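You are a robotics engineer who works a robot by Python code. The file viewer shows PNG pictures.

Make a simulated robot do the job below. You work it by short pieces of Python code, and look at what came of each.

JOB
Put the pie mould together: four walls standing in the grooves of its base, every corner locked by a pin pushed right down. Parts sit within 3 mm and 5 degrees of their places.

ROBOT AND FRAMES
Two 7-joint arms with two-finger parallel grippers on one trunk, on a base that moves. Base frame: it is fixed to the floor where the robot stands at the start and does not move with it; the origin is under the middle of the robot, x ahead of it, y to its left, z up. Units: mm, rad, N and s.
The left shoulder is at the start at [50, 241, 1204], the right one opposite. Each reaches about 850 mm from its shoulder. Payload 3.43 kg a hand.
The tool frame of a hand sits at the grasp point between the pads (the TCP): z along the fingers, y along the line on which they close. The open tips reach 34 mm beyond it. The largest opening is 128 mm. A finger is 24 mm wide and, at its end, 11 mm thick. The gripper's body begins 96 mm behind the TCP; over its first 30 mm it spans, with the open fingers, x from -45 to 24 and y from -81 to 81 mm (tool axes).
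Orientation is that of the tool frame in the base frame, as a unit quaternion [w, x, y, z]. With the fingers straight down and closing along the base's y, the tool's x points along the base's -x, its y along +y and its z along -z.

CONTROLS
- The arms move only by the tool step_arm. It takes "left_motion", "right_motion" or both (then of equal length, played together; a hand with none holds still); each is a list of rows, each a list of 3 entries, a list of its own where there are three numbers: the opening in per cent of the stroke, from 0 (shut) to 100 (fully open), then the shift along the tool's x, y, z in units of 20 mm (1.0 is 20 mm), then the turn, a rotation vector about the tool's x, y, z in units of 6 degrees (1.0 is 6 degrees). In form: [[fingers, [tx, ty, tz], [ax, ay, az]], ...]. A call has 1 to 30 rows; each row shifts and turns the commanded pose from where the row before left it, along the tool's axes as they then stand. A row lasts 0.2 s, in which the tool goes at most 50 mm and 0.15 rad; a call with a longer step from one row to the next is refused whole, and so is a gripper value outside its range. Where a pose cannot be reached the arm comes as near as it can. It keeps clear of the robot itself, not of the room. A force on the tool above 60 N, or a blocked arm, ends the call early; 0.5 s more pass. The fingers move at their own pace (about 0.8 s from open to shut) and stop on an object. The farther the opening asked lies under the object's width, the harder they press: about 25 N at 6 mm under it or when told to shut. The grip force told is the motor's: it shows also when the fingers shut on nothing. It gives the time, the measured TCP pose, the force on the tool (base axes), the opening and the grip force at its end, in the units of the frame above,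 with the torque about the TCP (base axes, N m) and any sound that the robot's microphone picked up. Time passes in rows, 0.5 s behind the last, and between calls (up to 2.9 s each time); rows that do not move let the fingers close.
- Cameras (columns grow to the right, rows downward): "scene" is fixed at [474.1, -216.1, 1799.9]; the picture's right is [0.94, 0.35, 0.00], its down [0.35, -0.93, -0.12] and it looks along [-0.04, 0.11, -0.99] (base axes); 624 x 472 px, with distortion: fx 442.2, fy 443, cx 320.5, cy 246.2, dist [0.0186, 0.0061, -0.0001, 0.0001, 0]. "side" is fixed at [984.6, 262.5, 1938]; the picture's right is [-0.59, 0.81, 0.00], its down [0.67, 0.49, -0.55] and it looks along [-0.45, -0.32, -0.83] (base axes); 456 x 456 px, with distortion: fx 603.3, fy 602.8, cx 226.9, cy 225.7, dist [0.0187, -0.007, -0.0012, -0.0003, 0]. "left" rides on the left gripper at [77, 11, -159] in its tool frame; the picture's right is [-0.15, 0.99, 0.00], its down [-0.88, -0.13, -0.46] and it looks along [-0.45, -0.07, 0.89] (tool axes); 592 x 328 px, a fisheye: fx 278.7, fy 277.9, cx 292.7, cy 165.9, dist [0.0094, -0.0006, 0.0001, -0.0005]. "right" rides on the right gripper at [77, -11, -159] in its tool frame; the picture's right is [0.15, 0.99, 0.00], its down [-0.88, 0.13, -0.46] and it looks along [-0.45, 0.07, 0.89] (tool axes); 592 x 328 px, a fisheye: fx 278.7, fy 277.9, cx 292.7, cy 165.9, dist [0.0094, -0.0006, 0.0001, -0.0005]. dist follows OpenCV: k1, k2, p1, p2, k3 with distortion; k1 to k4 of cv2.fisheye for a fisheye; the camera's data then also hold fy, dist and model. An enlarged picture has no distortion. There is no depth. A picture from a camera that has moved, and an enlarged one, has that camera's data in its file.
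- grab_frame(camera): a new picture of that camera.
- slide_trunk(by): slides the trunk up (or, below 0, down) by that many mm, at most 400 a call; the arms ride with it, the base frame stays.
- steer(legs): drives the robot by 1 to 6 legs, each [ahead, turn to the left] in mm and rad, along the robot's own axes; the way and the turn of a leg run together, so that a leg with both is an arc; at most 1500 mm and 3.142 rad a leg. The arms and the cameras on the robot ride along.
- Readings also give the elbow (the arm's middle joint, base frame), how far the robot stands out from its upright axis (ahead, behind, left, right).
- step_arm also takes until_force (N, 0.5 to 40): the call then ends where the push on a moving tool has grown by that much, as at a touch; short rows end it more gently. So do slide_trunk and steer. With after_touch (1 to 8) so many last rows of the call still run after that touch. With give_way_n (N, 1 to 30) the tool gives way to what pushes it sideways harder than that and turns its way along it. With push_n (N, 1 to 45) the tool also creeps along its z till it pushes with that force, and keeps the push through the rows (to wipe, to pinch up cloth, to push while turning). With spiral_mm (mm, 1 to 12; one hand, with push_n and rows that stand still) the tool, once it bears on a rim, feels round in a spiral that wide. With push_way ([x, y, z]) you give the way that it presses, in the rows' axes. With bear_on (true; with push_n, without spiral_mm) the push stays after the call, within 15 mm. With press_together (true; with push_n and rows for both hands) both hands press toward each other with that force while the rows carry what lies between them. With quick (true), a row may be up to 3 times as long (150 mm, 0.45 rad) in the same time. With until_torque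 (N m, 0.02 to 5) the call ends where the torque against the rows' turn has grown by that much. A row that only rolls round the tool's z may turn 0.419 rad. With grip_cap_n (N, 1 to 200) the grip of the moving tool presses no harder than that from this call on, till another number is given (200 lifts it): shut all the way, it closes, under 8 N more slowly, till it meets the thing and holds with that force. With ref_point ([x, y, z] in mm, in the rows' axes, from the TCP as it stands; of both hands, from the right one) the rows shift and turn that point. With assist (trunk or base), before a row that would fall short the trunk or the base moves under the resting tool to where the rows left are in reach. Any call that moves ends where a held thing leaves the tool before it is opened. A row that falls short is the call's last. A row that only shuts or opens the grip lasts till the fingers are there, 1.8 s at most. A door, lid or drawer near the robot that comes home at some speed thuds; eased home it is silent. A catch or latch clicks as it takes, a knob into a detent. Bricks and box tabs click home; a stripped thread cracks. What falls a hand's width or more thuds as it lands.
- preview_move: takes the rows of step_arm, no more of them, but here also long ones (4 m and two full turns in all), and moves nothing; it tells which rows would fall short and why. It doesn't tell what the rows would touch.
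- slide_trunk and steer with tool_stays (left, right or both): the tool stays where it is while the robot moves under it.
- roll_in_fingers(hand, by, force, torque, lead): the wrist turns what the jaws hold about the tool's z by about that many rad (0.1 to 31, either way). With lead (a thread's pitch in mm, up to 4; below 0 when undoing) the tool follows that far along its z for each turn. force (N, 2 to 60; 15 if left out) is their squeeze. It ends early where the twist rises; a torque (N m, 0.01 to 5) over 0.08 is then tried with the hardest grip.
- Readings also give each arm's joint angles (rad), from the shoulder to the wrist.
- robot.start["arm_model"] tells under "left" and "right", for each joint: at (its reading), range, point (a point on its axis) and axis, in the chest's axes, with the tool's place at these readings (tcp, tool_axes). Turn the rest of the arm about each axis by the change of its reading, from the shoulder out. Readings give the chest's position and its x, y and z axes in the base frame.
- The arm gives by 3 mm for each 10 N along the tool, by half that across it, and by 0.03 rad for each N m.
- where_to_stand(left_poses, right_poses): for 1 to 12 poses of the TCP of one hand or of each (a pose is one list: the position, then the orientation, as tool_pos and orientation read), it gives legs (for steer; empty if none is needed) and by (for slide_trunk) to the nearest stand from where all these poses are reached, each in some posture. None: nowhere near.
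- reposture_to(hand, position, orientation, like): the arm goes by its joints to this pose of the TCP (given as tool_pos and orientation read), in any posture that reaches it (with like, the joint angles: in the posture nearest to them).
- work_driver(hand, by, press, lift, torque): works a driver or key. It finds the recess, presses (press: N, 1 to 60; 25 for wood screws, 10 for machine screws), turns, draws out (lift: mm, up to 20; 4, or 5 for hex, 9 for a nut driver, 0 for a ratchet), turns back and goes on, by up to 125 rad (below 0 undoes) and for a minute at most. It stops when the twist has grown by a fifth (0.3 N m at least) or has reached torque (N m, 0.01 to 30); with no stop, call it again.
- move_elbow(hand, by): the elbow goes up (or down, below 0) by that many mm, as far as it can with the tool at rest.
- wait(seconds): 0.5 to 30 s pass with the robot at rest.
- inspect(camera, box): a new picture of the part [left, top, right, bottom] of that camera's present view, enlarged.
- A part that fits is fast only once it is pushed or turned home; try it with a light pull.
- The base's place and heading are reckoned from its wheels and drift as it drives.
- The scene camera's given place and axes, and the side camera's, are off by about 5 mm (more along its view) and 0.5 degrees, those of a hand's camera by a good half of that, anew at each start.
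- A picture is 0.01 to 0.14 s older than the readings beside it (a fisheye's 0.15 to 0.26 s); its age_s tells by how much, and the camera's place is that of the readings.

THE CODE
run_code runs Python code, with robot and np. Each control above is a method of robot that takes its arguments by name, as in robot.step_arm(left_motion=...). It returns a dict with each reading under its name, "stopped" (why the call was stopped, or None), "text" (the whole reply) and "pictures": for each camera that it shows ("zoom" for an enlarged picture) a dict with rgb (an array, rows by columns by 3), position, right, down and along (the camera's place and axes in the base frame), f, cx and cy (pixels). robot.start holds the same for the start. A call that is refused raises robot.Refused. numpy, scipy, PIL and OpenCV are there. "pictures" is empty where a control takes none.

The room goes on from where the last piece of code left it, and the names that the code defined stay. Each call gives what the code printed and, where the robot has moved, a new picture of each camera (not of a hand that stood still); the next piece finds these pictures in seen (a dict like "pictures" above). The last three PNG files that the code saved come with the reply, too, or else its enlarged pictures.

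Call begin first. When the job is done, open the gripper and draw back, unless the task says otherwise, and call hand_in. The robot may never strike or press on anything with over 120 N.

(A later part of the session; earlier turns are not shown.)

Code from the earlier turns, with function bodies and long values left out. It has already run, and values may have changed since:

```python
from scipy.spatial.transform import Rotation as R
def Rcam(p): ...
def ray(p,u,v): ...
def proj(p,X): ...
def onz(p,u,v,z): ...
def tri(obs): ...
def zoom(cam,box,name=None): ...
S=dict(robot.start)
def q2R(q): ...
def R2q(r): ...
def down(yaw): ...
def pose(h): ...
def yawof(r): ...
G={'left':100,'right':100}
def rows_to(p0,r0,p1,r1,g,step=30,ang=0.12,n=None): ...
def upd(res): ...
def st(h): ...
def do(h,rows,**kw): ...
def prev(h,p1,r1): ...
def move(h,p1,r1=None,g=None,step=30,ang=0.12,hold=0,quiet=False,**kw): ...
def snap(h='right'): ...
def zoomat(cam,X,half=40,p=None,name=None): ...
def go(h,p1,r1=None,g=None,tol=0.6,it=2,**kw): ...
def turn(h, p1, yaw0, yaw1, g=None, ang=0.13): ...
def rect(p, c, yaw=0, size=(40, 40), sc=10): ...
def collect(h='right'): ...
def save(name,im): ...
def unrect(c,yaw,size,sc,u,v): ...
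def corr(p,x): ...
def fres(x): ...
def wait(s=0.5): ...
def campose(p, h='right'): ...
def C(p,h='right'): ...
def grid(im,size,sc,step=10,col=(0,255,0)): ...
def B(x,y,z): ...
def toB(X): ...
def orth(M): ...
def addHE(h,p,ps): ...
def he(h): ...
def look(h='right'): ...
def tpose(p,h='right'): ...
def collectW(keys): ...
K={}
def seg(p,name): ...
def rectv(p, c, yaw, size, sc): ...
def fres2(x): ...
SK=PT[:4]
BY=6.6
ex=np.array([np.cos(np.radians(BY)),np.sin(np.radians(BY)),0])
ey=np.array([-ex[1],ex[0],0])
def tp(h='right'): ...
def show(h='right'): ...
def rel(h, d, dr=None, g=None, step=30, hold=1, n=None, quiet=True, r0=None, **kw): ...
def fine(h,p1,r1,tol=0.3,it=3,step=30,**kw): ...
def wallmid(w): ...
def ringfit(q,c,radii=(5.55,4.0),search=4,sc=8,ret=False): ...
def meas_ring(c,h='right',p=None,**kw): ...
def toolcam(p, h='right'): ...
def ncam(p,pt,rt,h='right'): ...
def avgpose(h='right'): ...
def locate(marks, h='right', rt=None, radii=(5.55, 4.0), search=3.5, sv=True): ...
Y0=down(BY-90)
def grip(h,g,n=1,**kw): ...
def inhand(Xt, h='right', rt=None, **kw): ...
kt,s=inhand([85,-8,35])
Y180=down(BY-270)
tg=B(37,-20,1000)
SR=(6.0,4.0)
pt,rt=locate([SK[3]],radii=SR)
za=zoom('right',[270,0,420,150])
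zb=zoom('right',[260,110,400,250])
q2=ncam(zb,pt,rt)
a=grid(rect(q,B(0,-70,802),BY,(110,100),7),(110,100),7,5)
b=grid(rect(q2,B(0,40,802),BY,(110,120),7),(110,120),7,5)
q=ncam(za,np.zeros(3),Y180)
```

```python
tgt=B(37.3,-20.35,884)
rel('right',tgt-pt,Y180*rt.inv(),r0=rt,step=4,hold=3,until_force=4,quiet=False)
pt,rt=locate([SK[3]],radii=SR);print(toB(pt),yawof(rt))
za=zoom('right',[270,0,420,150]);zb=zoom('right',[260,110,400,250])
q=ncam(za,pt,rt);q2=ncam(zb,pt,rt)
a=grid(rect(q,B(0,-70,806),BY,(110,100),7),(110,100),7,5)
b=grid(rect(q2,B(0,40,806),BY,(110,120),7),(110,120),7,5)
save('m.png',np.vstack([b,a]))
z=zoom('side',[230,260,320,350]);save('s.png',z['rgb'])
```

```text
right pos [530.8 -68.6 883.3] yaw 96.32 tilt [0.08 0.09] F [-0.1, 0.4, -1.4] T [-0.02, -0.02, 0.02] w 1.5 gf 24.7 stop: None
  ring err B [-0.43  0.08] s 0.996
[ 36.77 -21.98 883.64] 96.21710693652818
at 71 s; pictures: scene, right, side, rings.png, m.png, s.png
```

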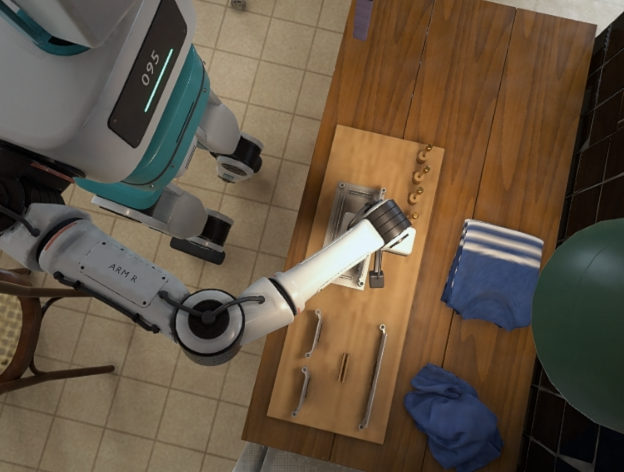

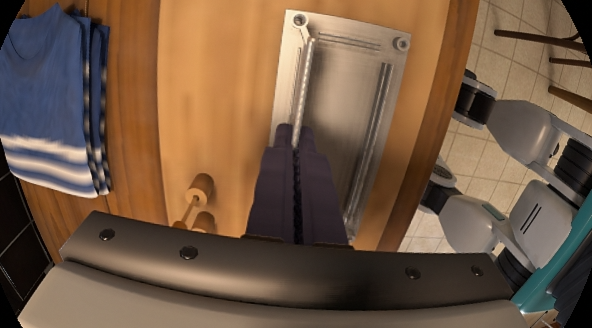

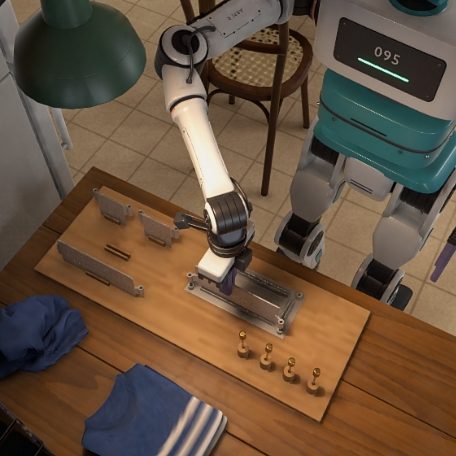

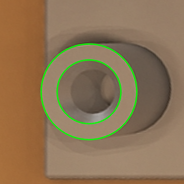

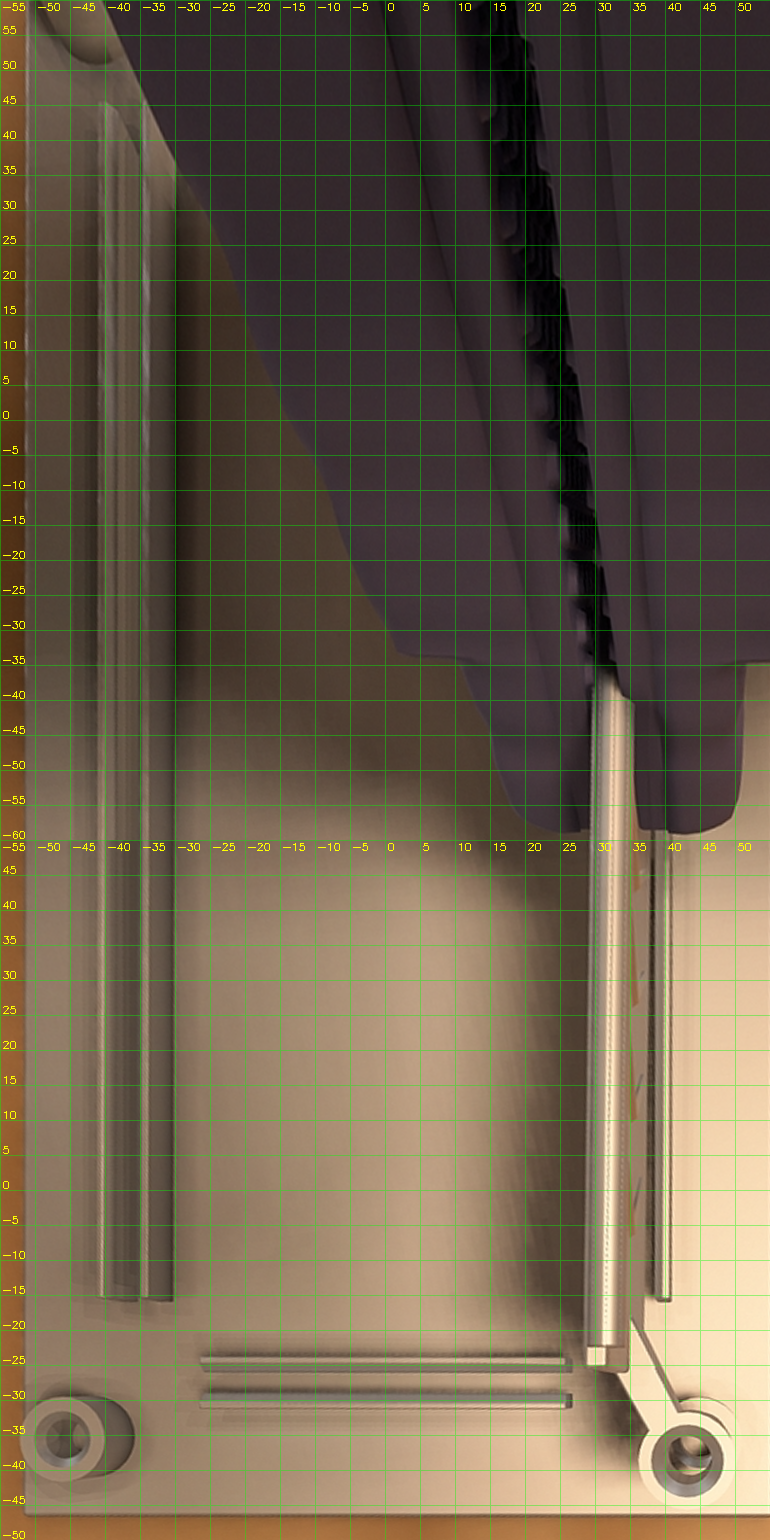

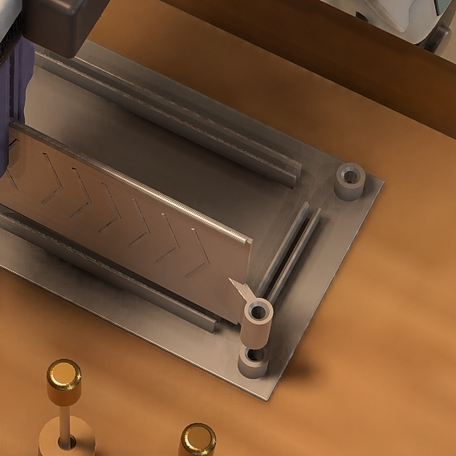

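```python
def trim(tgt,rT,marks,h='right',tol=0.4,it=4,gain=0.8,**kw):
    for i in range(it):
        pt,rt=locate(marks,h,**kw);d=np.array(tgt)-pt;d[2]=0;dr=(rT*rt.inv()).as_rotvec()
        print('at',toB(pt),'yaw %.2f'%yawof(rt),'drot',np.degrees(dr))
        if np.linalg.norm(d)<tol and abs(np.degrees(dr[2]))<0.17 and np.degrees(np.linalg.norm(dr[:2]))<0.35: break
        if i==it-1: break
        dr[:2]*=0.6
        rel(h,d*gain,R.from_rotvec(dr*gain),r0=rt,hold=2)
    return pt,rt
pt,rt=trim(B(37.3,-20.35,884),Y180,[SK[3]],radii=SR)
za=zoom('right',[270,0,420,150]);zb=zoom('right',[260,110,400,250])
q=ncam(za,pt,rt);q2=ncam(zb,pt,rt)
a=grid(rect(q,B(0,-70,806),BY,(110,100),7),(110,100),7,5)
b=grid(rect(q2,B(0,40,806),BY,(110,120),7),(110,120),7,5)
save('m.png',np.vstack([b,a]))
```

```text
ring err B [-0.44  0.08] s 0.996
at [ 36.77 -21.98 883.64] yaw 96.22 drot [-0.1  -0.1   0.38]
  ring err B [-0.86 -0.37] s 0.999
at [ 37.39 -20.39 884.35] yaw 96.91 drot [-0.04 -0.07 -0.31]
  ring err B [-0.84 -0.31] s 0.998
at [ 37.47 -20.5  884.31] yaw 96.90 drot [-0.05 -0.07 -0.3 ]
  ring err B [-0.42 -0.42] s 0.993
at [ 37.16 -20.94 883.55] yaw 96.27 drot [-0.05 -0.02  0.33]
at 73 s; pictures: scene, side, rings.png, m.png
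```

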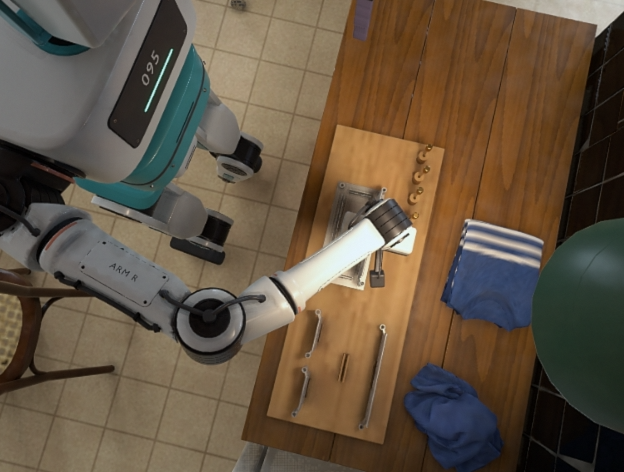

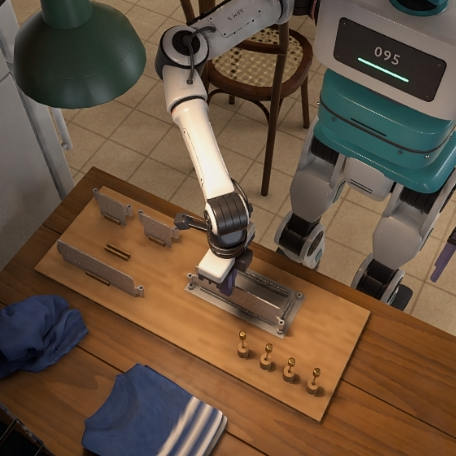

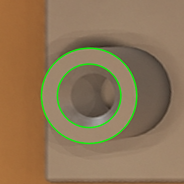

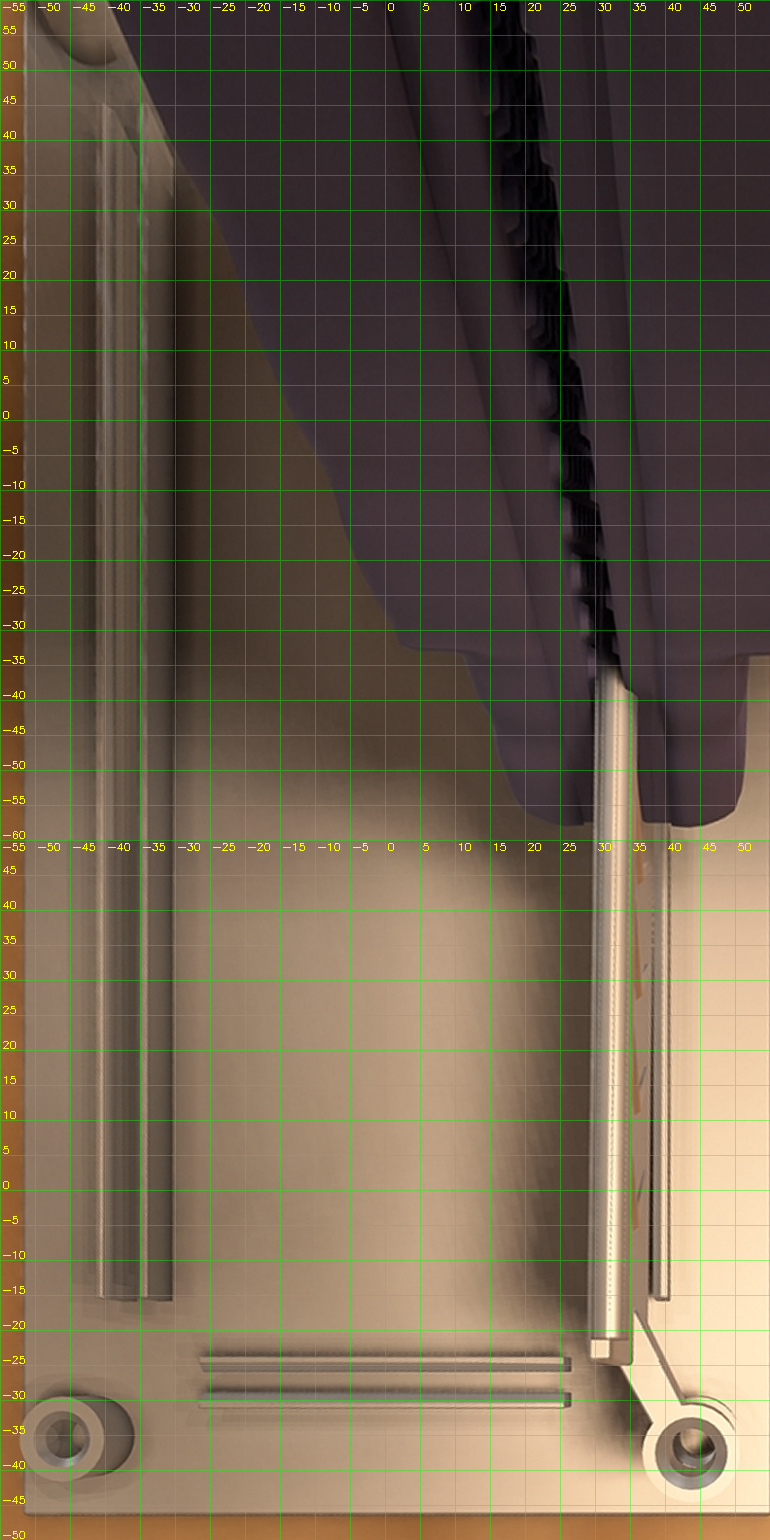

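```python
rel('right',0.4*ey+[0,0,-20],r0=rt,step=1.5,hold=0,until_force=5,quiet=False)
wait(1);st('right');show()
print(S['text'][:200])
z=zoom('right',[270,0,340,70]);z=zoom('side',[240,280,320,360]);z=zoom('scene',[335,255,385,305])
```

```text
right pos [531.4 -68.  880.2] yaw 96.32 tilt [-0.02  0.32] F [-1.2, -0.2, 0.2] T [0.04, -0.03, 0.04] w 1.5 gf 25.3 stop: stopped in row 7 (right hand): the force on the tool changed by as much as was asked; the commanded pose now lies on the row's line, as far along as the tool got
right pos [531.  -67.8 880.4] yaw 96.16 tilt [-0.26  0.23] F [-0.2, -0.2, 0.1] T [0.07, 0.01, -0.02] w 1.5 gf 24.3 stop: None
  cam-derived [531.36 -66.34 878.69] B [ 37.44 -20.46 878.69] yaw 96.20 tilt [-0.09  0.21]
time_s: 75.8
left_tool_pos: [379.9, 328.2, 1065.5]
left_orientation: [0.0, 0.0, 1.0, 0.0]
left_contact_force: [-0.2, -0.1, -0.3]
left_mean force: [0.06, 0.18, -0.16]
left_torque: [-0.01, 0.02, 0.01]
l
at 76 s; pictures: scene, right, side, 243_zoom.png, 244_zoom.png, 245_zoom.png
```

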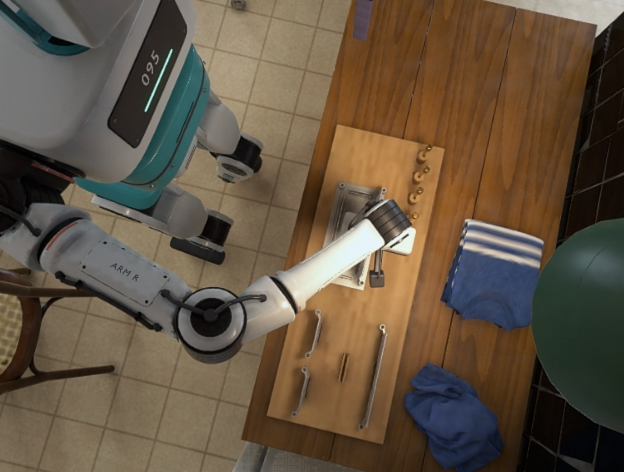

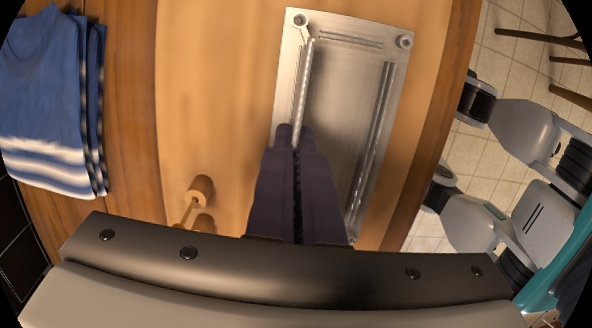

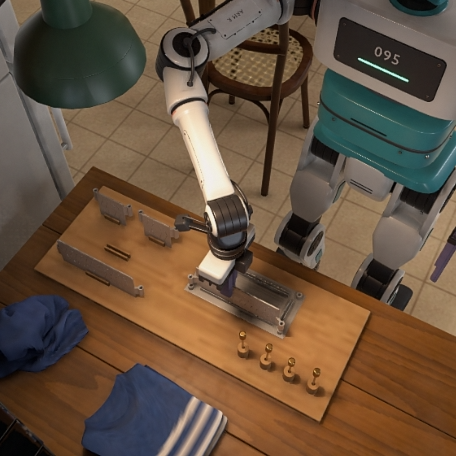

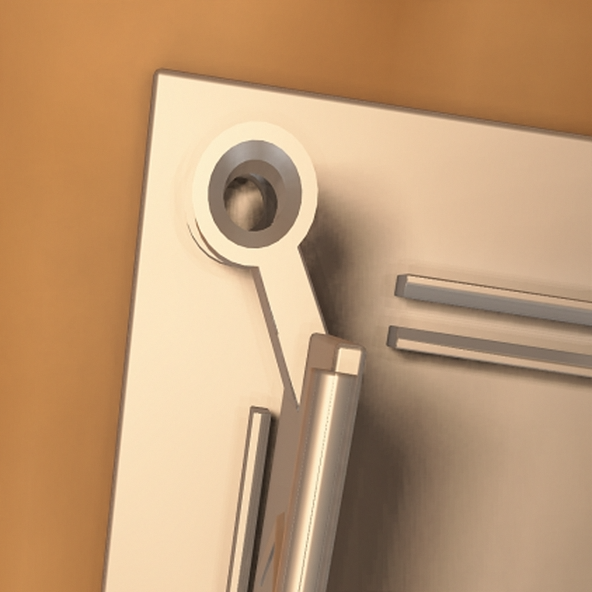

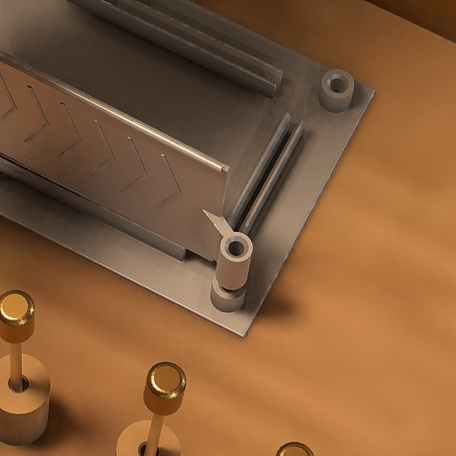

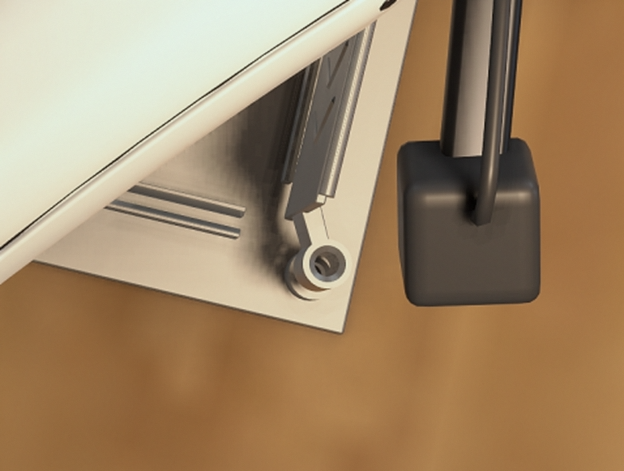

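```python
rel('right',-0.35*ex+[0,0,1],R.from_euler('z',0.35,degrees=True),r0=rt,hold=3,quiet=False);pt,rt=show()
rel('right',[0,0,-16],r0=rt,step=1.,hold=0,until_force=7,quiet=False)
def mf(h='right',s=1):
    wait(s);print('mean F',S[h+'_mean force'],'B',np.array([np.dot(S[h+'_mean force'],ex),np.dot(S[h+'_mean force'],ey)]),'T',S[h+'_torque'])
mf();show()
z=zoom('side',[240,280,320,360])
```

```text
right pos [530.2 -68.5 879.6] yaw 96.65 tilt [-0.25  0.07] F [-0.8, -0.3, -2.4] T [-0.01, -0.02, 0.02] w 1.5 gf 25.0 stop: None
  cam-derived [532.03 -65.7  880.6 ] B [ 38.18 -19.9  880.6 ] yaw 96.60 tilt [-0.11  0.16]
right pos [530.6 -67.3 868.2] yaw 96.81 tilt [-0.17  0.15] F [0.1, -0.9, -0.5] T [0.1, 0.01, 0.02] w 1.5 gf 25.0 stop: stopped in row 16 (right hand): the force on the tool changed by as much as was asked; the commanded pose now lies on the row's line, as far along as the tool got
mean F [0.1, -0.25, 0.56] B [ 0.07 -0.26] T [0.04, 0.01, -0.01]
  cam-derived [530.27 -66.77 867.92] B [ 36.31 -20.77 867.92] yaw 96.72 tilt [-0.19  0.29]
at 81 s; pictures: scene, right, side, 252_zoom.png
```

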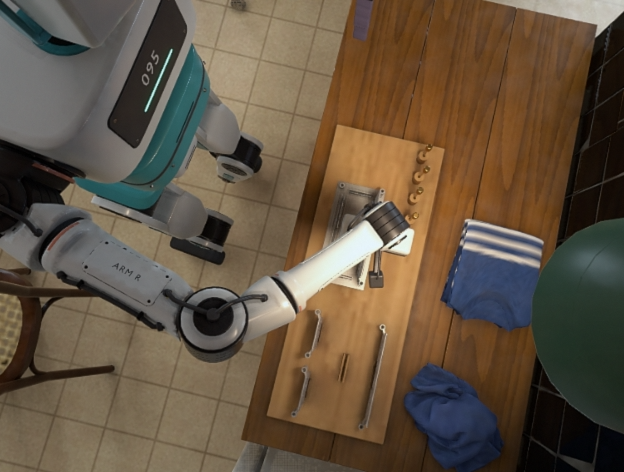

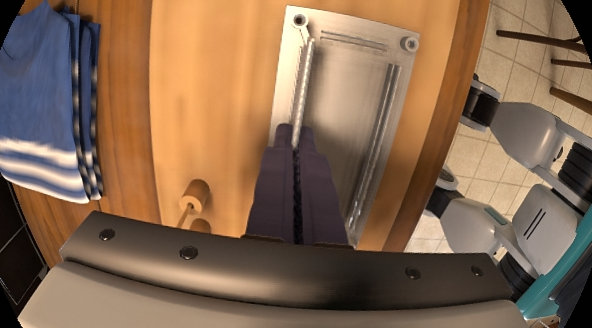

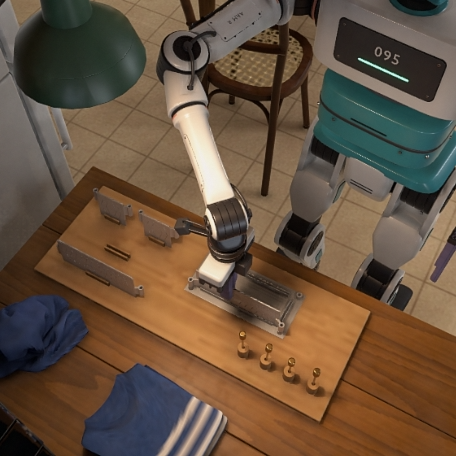

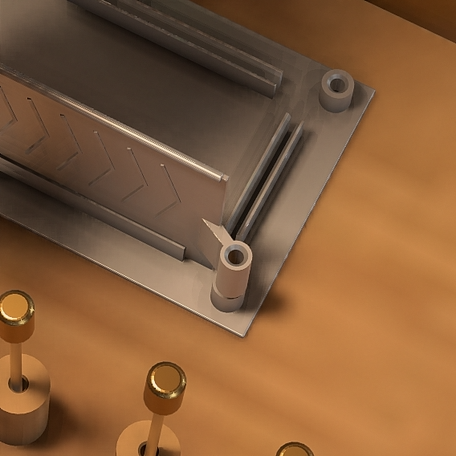

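```python
pt,rt=locate([SK[3]],radii=SR);print(toB(pt),yawof(rt))
z=zoomat('right',B(45,-105,833),26);X,s,im=ringfit(ncam(z,pt,rt),B(45,-105,pt[2]-35),ret=True);print(toB(X),s)
q=ncam(z,pt,rt)
save('m.png',np.hstack([grid(rect(q,B(45,-105,zz),BY,(30,30),16),(30,30),16,5) for zz in (pt[2]-35,808,797)]))
```

```text
ring err B [-0.43 -0.45] s 0.998
[ 36.87 -20.6  868.06] 96.72042394365778
[  44.71 -104.64  833.06] 1.0349273604230738
at 81 s; pictures: rings.png, m.png
```

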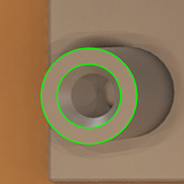

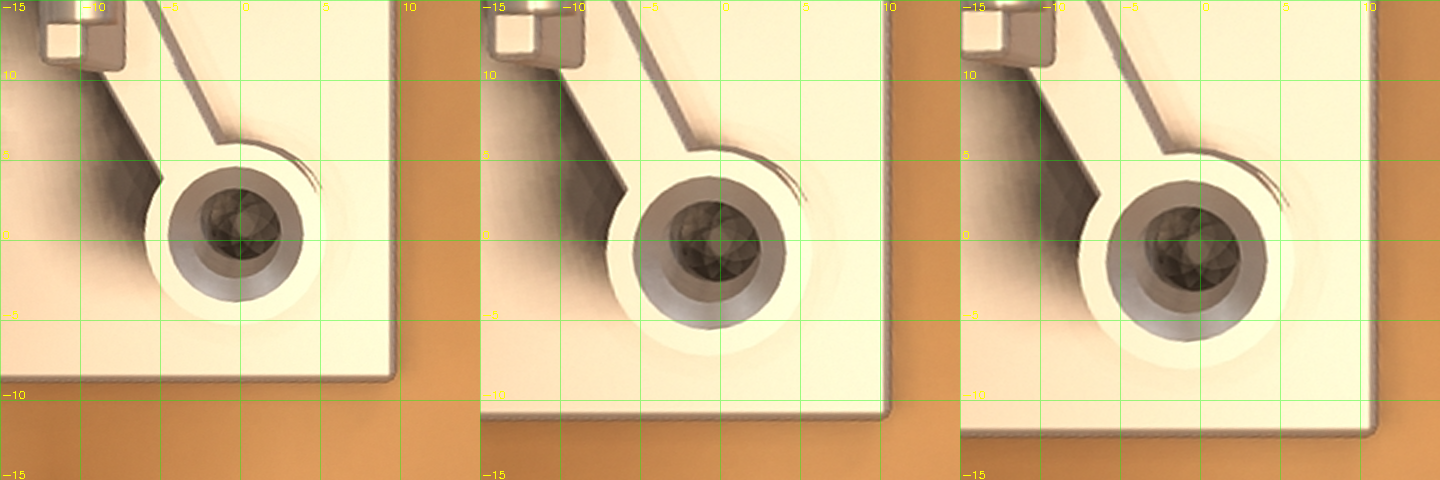

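```python
grip('right',5,2);grip('right',25,1)
rel('right',[0,0,70],r0=Y180,step=15,quiet=False)
pt,rt=locate([SK[3]],radii=SR)
p=snap()
for c in (B(45,-105,833),B(45,105,833)):
    z=zoomat('right',c,26,p);X,s,im=ringfit(ncam(z,pt,rt),c,ret=True);print(toB(X),s)
rel('right',[0,0,40],r0=Y180)
g2=(K['l2_L']+K['l2_R'])/2+9*ex+20*ey
turn('right',[g2[0],g2[1],975],BY-270,BY-90)
pt,rt=avgpose();rel('right',[*(g2-pt)[:2],925-pt[2]],Y0*rt.inv(),r0=rt,hold=3,quiet=False)
pt,rt=locate([K['l2_L']]);print(toB(pt),toB(g2),yawof(rt))
za=zoom('right',[215,0,375,160])
save('m.png',np.hstack([grid(rect(ncam(za,pt,rt),[*(g2[:2]+40*ey[:2]),zz],BY,(50,130),7),(50,130),7,5) for zz in (869,805)]))
```

```text
right pos [530.4 -67.1 868.1] yaw 96.65 tilt [ 0.02 -0.32] F [0.8, 0.1, 0.4] T [0.01, -0.03, -0.02] w 5.4 gf 0.0 stop: None
right pos [530.4 -67.1 868.1] yaw 96.65 tilt [ 0.02 -0.32] F [0.1, 0.3, -0.1] T [0.03, 0.02, 0.01] w 32.7 gf 0.2 stop: None
right pos [530.9 -66.7 939.2] yaw 96.65 tilt [ 0.02 -0.32] F [0.5, -0.2, 1.4] T [-0.03, 0.01, 0.02] w 32.7 gf 0.0 stop: None
  ring err B [-1.26 -0.26] s 1.001
[  45.01 -104.64  833.  ] 1.0325757537489526
[ 45.72 107.52 833.  ] 1.0233070891526839
right pos [ 643.7 -307.2  925.9] yaw -83.52 tilt [ 0.49 -0.13] F [0.4, -0.5, -0.6] T [0.01, 0.0, -0.02] w 32.7 gf 0.0 stop: None
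  ring err B [-1.58  0.39] s 1.024
[ 123.09 -271.76  925.82] [ 121.85 -269.7   831.12] -83.63813666819114
at 93 s; pictures: scene, right, side, rings.png, m.png
```

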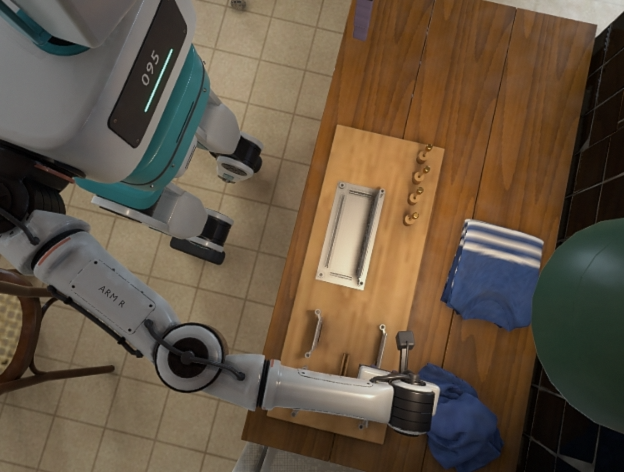

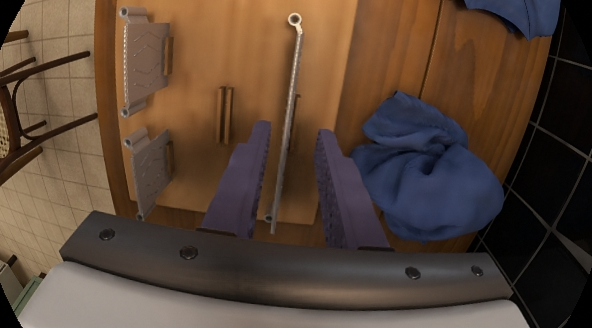

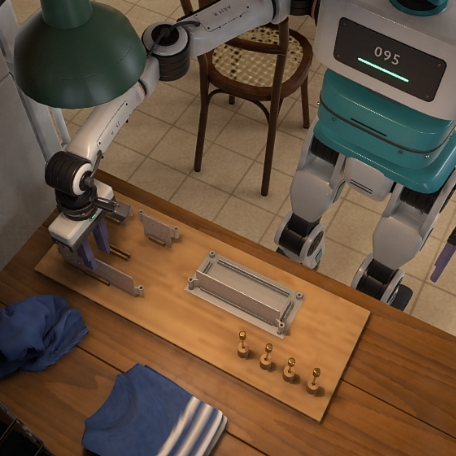

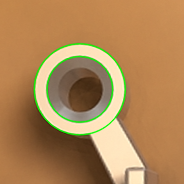

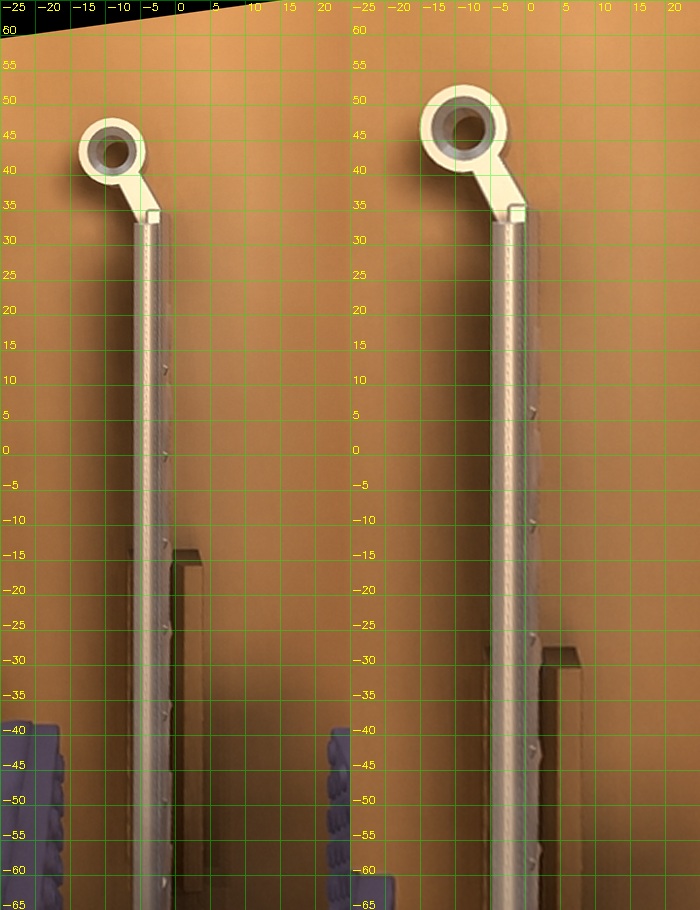

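```python
rel('right',[*(g2-pt)[:2],0],Y0*rt.inv(),r0=rt)
rel('right',[0,0,866-pt[2]],r0=Y0,step=10,until_force=8,quiet=False)
pt,rt=locate([K['l2_L']]);print(toB(pt),toB(g2),yawof(rt))
if abs((g2-pt)@ex)>0.7: rel('right',((g2-pt)@ex)*ex*0.8,r0=rt)
grip('right',8);grip('right',0,3)
rel('right',[0,0,15],r0=Y0,step=4,hold=3,quiet=False)
rel('right',[0,0,100],r0=Y0,step=15,hold=3,quiet=False)
kt,s=inhand([85,-8,35]);print(kt,s)
```

```text
right pos [ 642.9 -306.1  865.8] yaw -83.68 tilt [-0.15 -0.17] F [-0.2, -0.1, -1.1] T [0.0, -0.02, -0.01] w 32.7 gf 0.1 stop: None
  ring err B [-1.03 -1.76] s 1.023
[ 121.81 -268.54  866.07] [ 121.85 -269.7   831.12] -83.67837811900485
right pos [ 642.9 -305.8  865.8] yaw -83.68 tilt [ 0.01 -0.16] F [0.9, 0.0, -0.3] T [-0.05, -0.03, 0.01] w 10.7 gf 0.0 stop: None
right pos [ 643.2 -305.6  865.8] yaw -83.35 tilt [ 0.17 -0.15] F [1.0, -0.3, -0.4] T [0.0, -0.09, 0.06] w 1.9 gf 25.5 stop: None
right pos [ 642.2 -304.3  880.6] yaw -83.51 tilt [-0.08 -0.09] F [-0.2, 0.0, -1.1] T [0.05, -0.01, 0.0] w 2.0 gf 24.8 stop: None
right pos [ 642.3 -304.   981.1] yaw -83.51 tilt [-0.08 -0.09] F [0.1, 0.1, -0.6] T [0.03, 0.03, 0.0] w 2.0 gf 25.3 stop: None
[84.85 -7.68 35.  ] 1.0346597131845514
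at 101 s; pictures: scene, right, side, rings.png, inhand.png
```

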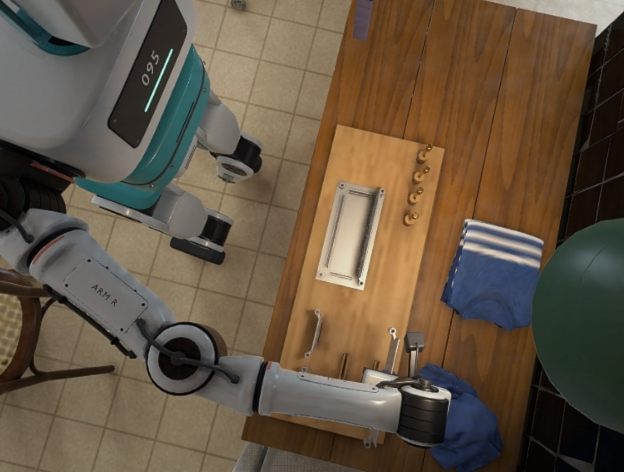

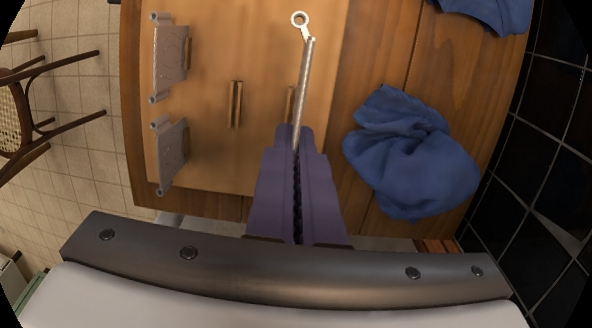

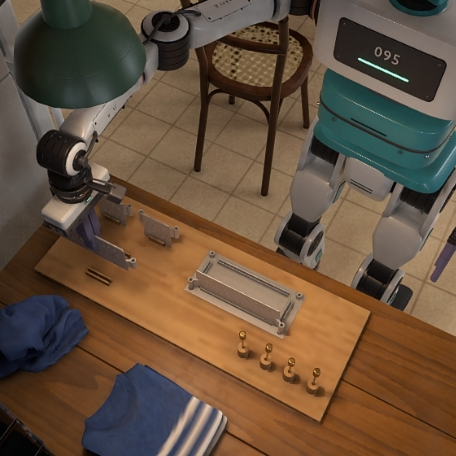

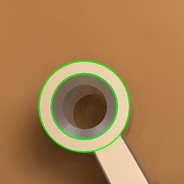

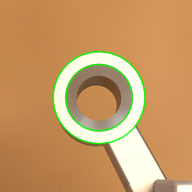

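```python
pt,rt=avgpose();rel('right',B(-17,20,981)-pt,Y0*rt.inv(),r0=rt,step=25)
rel('right',[0,0,-60],r0=Y0,step=15,hold=3,until_force=5,quiet=False)
pt,rt=locate([SK[0]],radii=SR);print(toB(pt),yawof(rt))
c=B(45,105,833);z=zoomat('right',c,26);KFL,s,im=ringfit(ncam(z,pt,rt),c,ret=True);print(toB(KFL),s)
za=zoom('right',[240,0,410,170])
save('m.png',grid(rect(ncam(za,pt,rt),B(0,70,806),BY,(120,100),7),(120,100),7,5))
```

```text
right pos [470.9 -32.6 920.3] yaw -83.19 tilt [-0.1   0.24] F [0.6, -0.3, -0.9] T [0.0, 0.01, 0.04] w 2.0 gf 24.8 stop: None
  ring err B [-0.78 -0.37] s 1.005
[-17.35  20.44 921.01] -83.21560975554392
[ 46.18 106.22 833.  ] 1.0265984803209478
at 108 s; pictures: scene, right, side, rings.png, m.png
```

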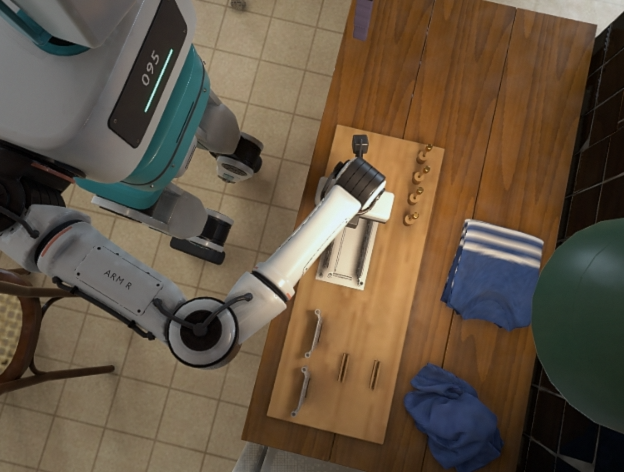

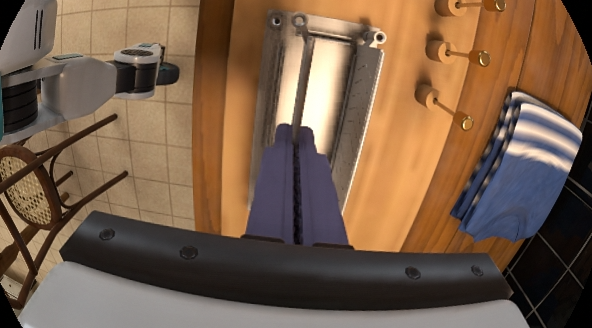

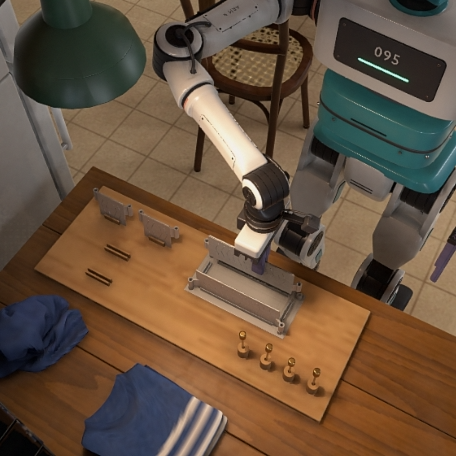

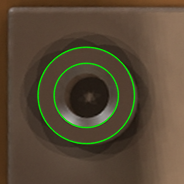

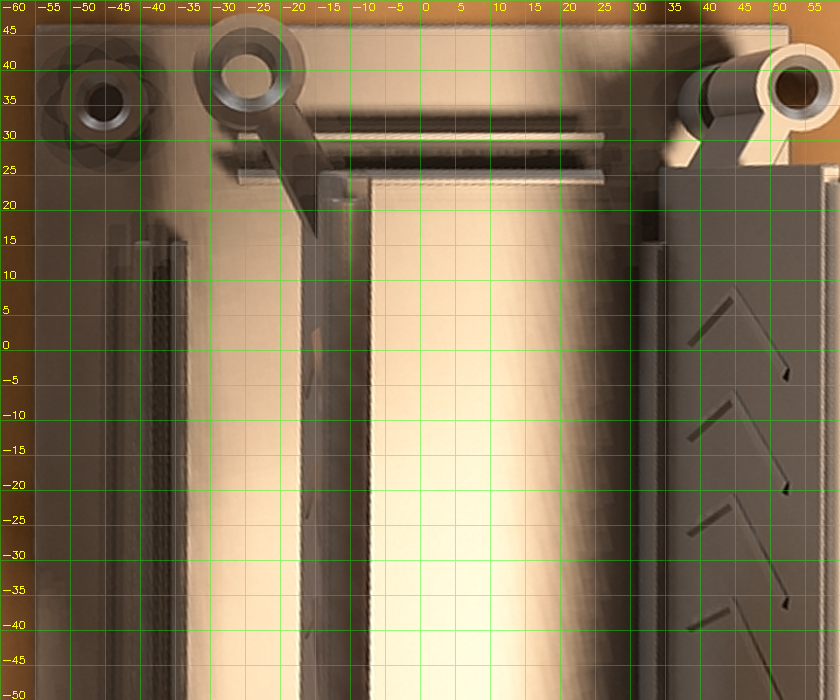

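```python
print([toB(s) for s in SK])
SKN=np.array([B(-45,105,808),B(45,105,808),B(45,-105,808),B(-45,-105,808)])
dlt=SKN[0]-SK[0];dlt[2]=0;KFL=KFL+dlt;pt=pt+dlt
tgt=B(-37.3,20.15,885)
rel('right',[*(tgt-pt)[:2],0],Y0*rt.inv(),r0=rt)
rel('right',[0,0,tgt[2]-pt[2]],r0=Y0,step=4,hold=3,until_force=4,quiet=False)
pt,rt=trim(tgt,Y0,[KFL],it=3,gain=0.7)
za=zoom('right',[240,0,410,170])
save('m.png',grid(rect(ncam(za,pt,rt),B(0,70,806),BY,(120,100),7),(120,100),7,5))
```

```text
[array([-45.2 , 105.39, 807.82]), array([ 45.44, 105.21, 808.04]), array([  44.98, -105.18,  808.44]), array([ -45.22, -105.42,  808.5 ])]
right pos [451.8 -37.7 886. ] yaw -83.19 tilt [ 0.17 -0.15] F [0.6, 0.2, -1.1] T [0.02, -0.01, -0.01] w 2.0 gf 25.1 stop: None
  ring err B [-0.49 -0.39] s 1.027
at [-37.57  19.07 885.54] yaw -83.23 drot [ 0.14  0.1  -0.17]
  ring err B [-0.21  0.64] s 1.026
at [-37.92  20.31 885.75] yaw -83.32 drot [ 0.27  0.02 -0.08]
  ring err B [0.14 0.27] s 1.026
at [-38.08  20.39 884.95] yaw -83.67 drot [0.1  0.1  0.27]
at 113 s; pictures: scene, right, side, rings.png, m.png
```

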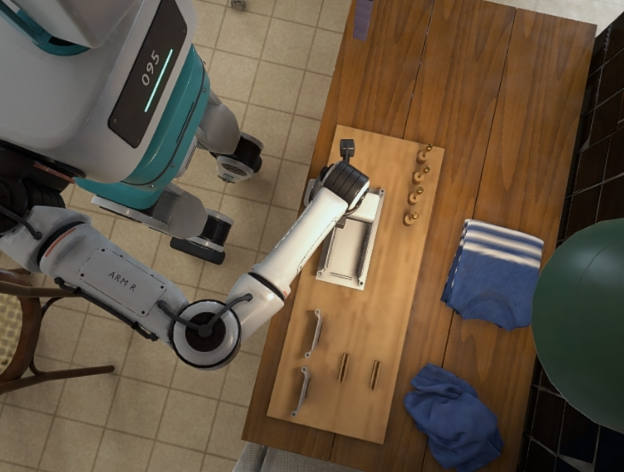

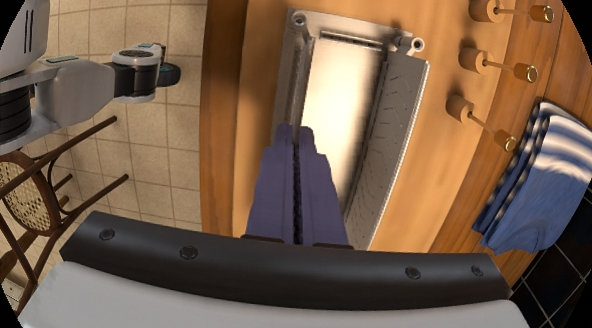

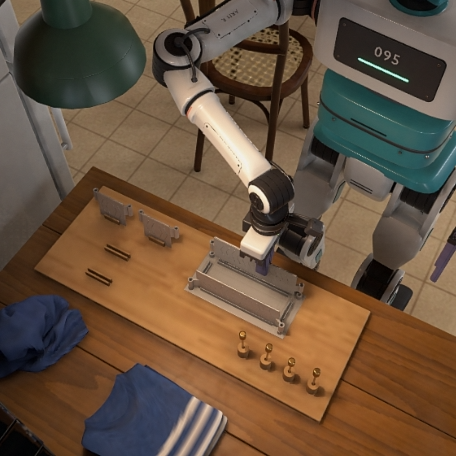

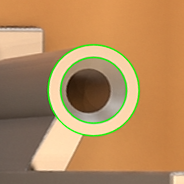

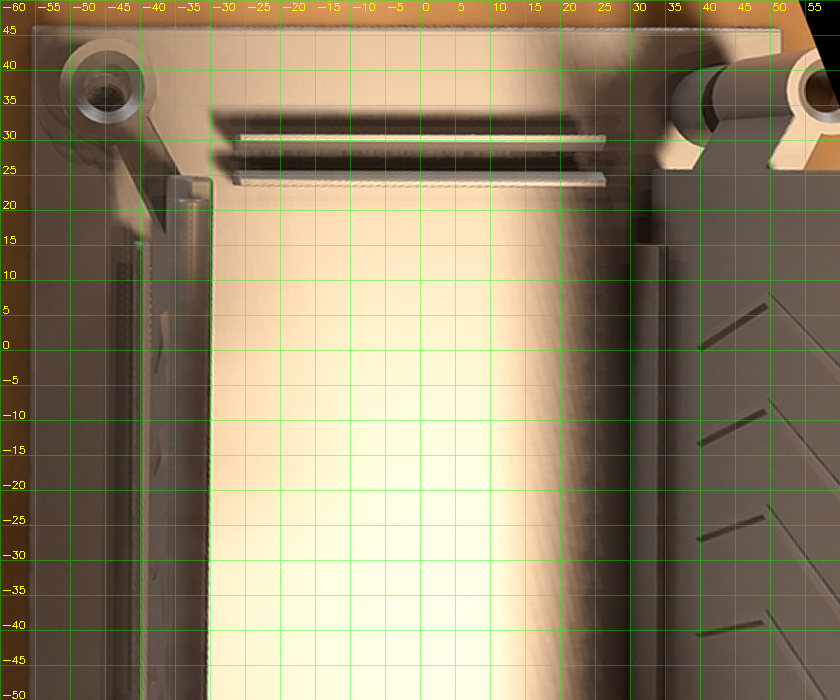

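```python
rel('right',0.8*ex-0.2*ey,R.from_euler('z',0.15,degrees=True),r0=rt,hold=2)
pt,rt=locate([KFL]);print(toB(pt),yawof(rt))
rel('right',[0,0,-24],r0=rt,step=1.,hold=0,until_force=7,quiet=False)
mf();pt,rt=locate([KFL]);print(toB(pt),yawof(rt))
z=zoom('right',[270,0,340,70]);save('z.png',z['rgb'])
```

```text
ring err B [ 0.07 -0.24] s 1.030
[-36.7   19.2  885.01] -83.25953699283686
right pos [452.4 -34.9 867.1] yaw -83.19 tilt [ 0.09 -0.08] F [0.5, -0.2, -0.2] T [-0.03, 0.03, 0.05] w 2.0 gf 25.0 stop: stopped in row 23 (right hand): the force on the tool changed by as much as was asked; the commanded pose now lies on the row's line, as far along as the tool got
mean F [-0.16, -0.05, 0.03] B [-0.16 -0.03] T [0.0, -0.01, 0.04]
  ring err B [-0.66  0.35] s 1.025
[-36.62  20.19 867.23] -83.15890865620928
at 119 s; pictures: scene, right, side, rings.png, z.png
```

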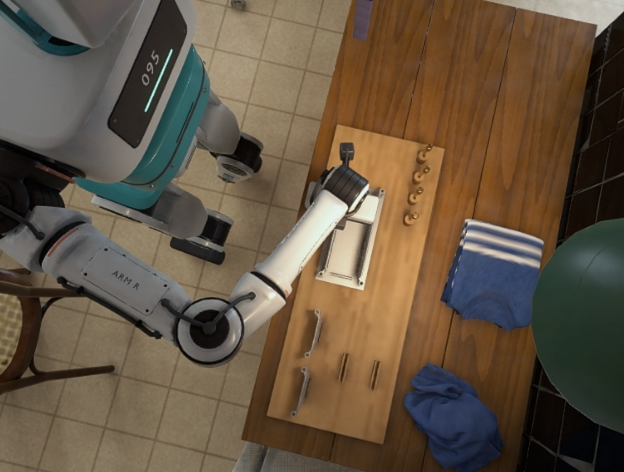

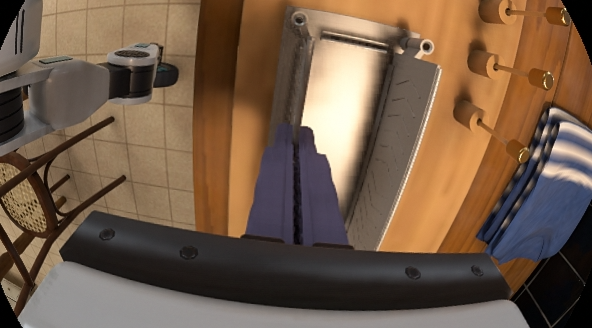

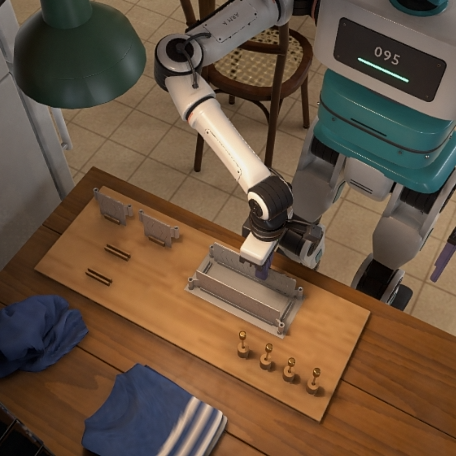

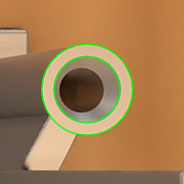

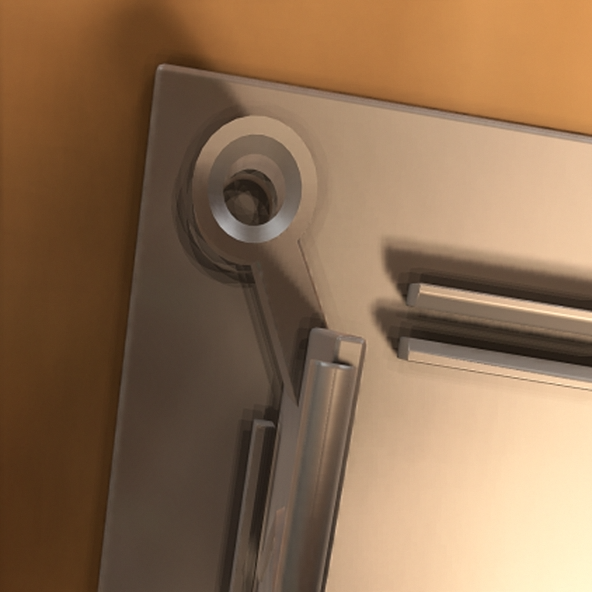

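```python
z=zoomat('right',B(-45,105,833),26);X,s,im=ringfit(ncam(z,pt,rt),B(-45,105,pt[2]-35),ret=True);print(toB(X),s)
q=ncam(z,pt,rt)
im=np.hstack([grid(rect(q,B(-45,105,zz),BY,(30,30),16),(30,30),16,5) for zz in (pt[2]-35,808,797)])
save('m.png',(255*(im/255.)**0.7).astype(np.uint8))
```

```text
[-44.57 105.05 832.23] 1.0439743858128687
at 119 s; pictures: m.png
```

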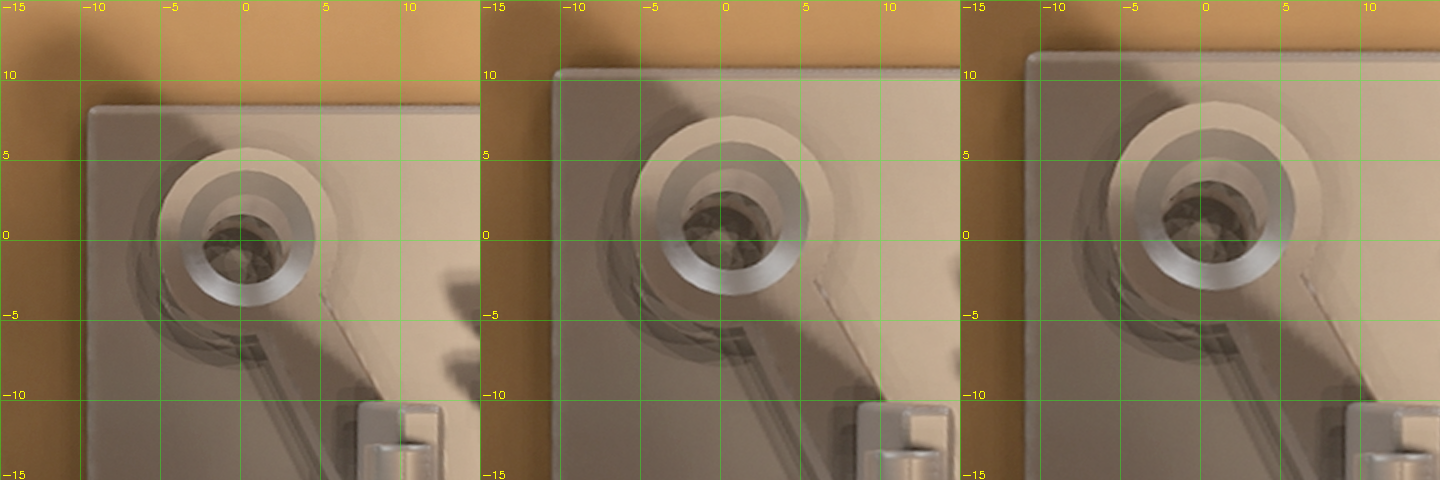

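```python
grip('right',5,2);grip('right',25,1)
rel('right',[0,0,80],r0=Y0,step=15,quiet=False)
pt,rt=locate([KFL]);p=snap()
for c in (B(-45,105,833),B(-45,-105,833),B(45,-105,833)):
    z=zoomat('right',c,26,p);X,s,im=ringfit(ncam(z,pt,rt),c,ret=True);print(toB(X),s)
g3=(K['s1_L']+K['s1_R'])/2+8*ex
pt,rt=avgpose();rel('right',[*(g3-pt)[:2],0],Y0*rt.inv(),r0=rt,step=25)
rel('right',[0,0,925-pt[2]],r0=Y0,step=15,hold=3,quiet=False)
pt,rt=locate([K['s1_L'],K['s1_R']]);print(toB(pt),toB(g3),yawof(rt))
za=zoom('right',[215,40,375,200])
save('m.png',np.hstack([grid(rect(ncam(za,pt,rt),[*(g3[:2]),zz],BY,(50,130),7),(50,130),7,5) for zz in (869,805)]))
```

```text
right pos [452.4 -34.9 867.1] yaw -83.19 tilt [ 0.09 -0.08] F [-0.2, 0.4, 0.8] T [0.0, -0.01, -0.01] w 5.4 gf 0.0 stop: None
right pos [452.5 -34.9 867.1] yaw -83.19 tilt [ 0.09 -0.08] F [0.2, -0.5, 0.1] T [0.0, -0.01, 0.03] w 32.5 gf 0.0 stop: None
right pos [452.6 -33.4 948.5] yaw -83.19 tilt [ 0.09 -0.08] F [-0.5, 0.9, 0.1] T [-0.02, -0.05, -0.03] w 32.5 gf 0.1 stop: None
  ring err B [0.65 1.64] s 1.038
[-46.45 105.1  833.  ] 1.0536337521113317
[ -45.45 -109.2   833.  ] 1.0496677415411653
[  46.35 -107.78  833.  ] 1.0113931366280353
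right pos [ 496.1 -282.7  922.6] yaw -83.35 tilt [0. 0.] F [0.3, 0.4, -0.6] T [0.01, -0.01, -0.02] w 32.5 gf 0.1 stop: None
  ring err B [-2.37 -1.6 ] s 1.022
  ring err B [-2.48 -0.91] s 1.026
[ -19.73 -228.52  922.2 ] [ -22.51 -229.22  862.76] -83.43555765654015
at 127 s; pictures: scene, right, side, rings.png, m.png
```

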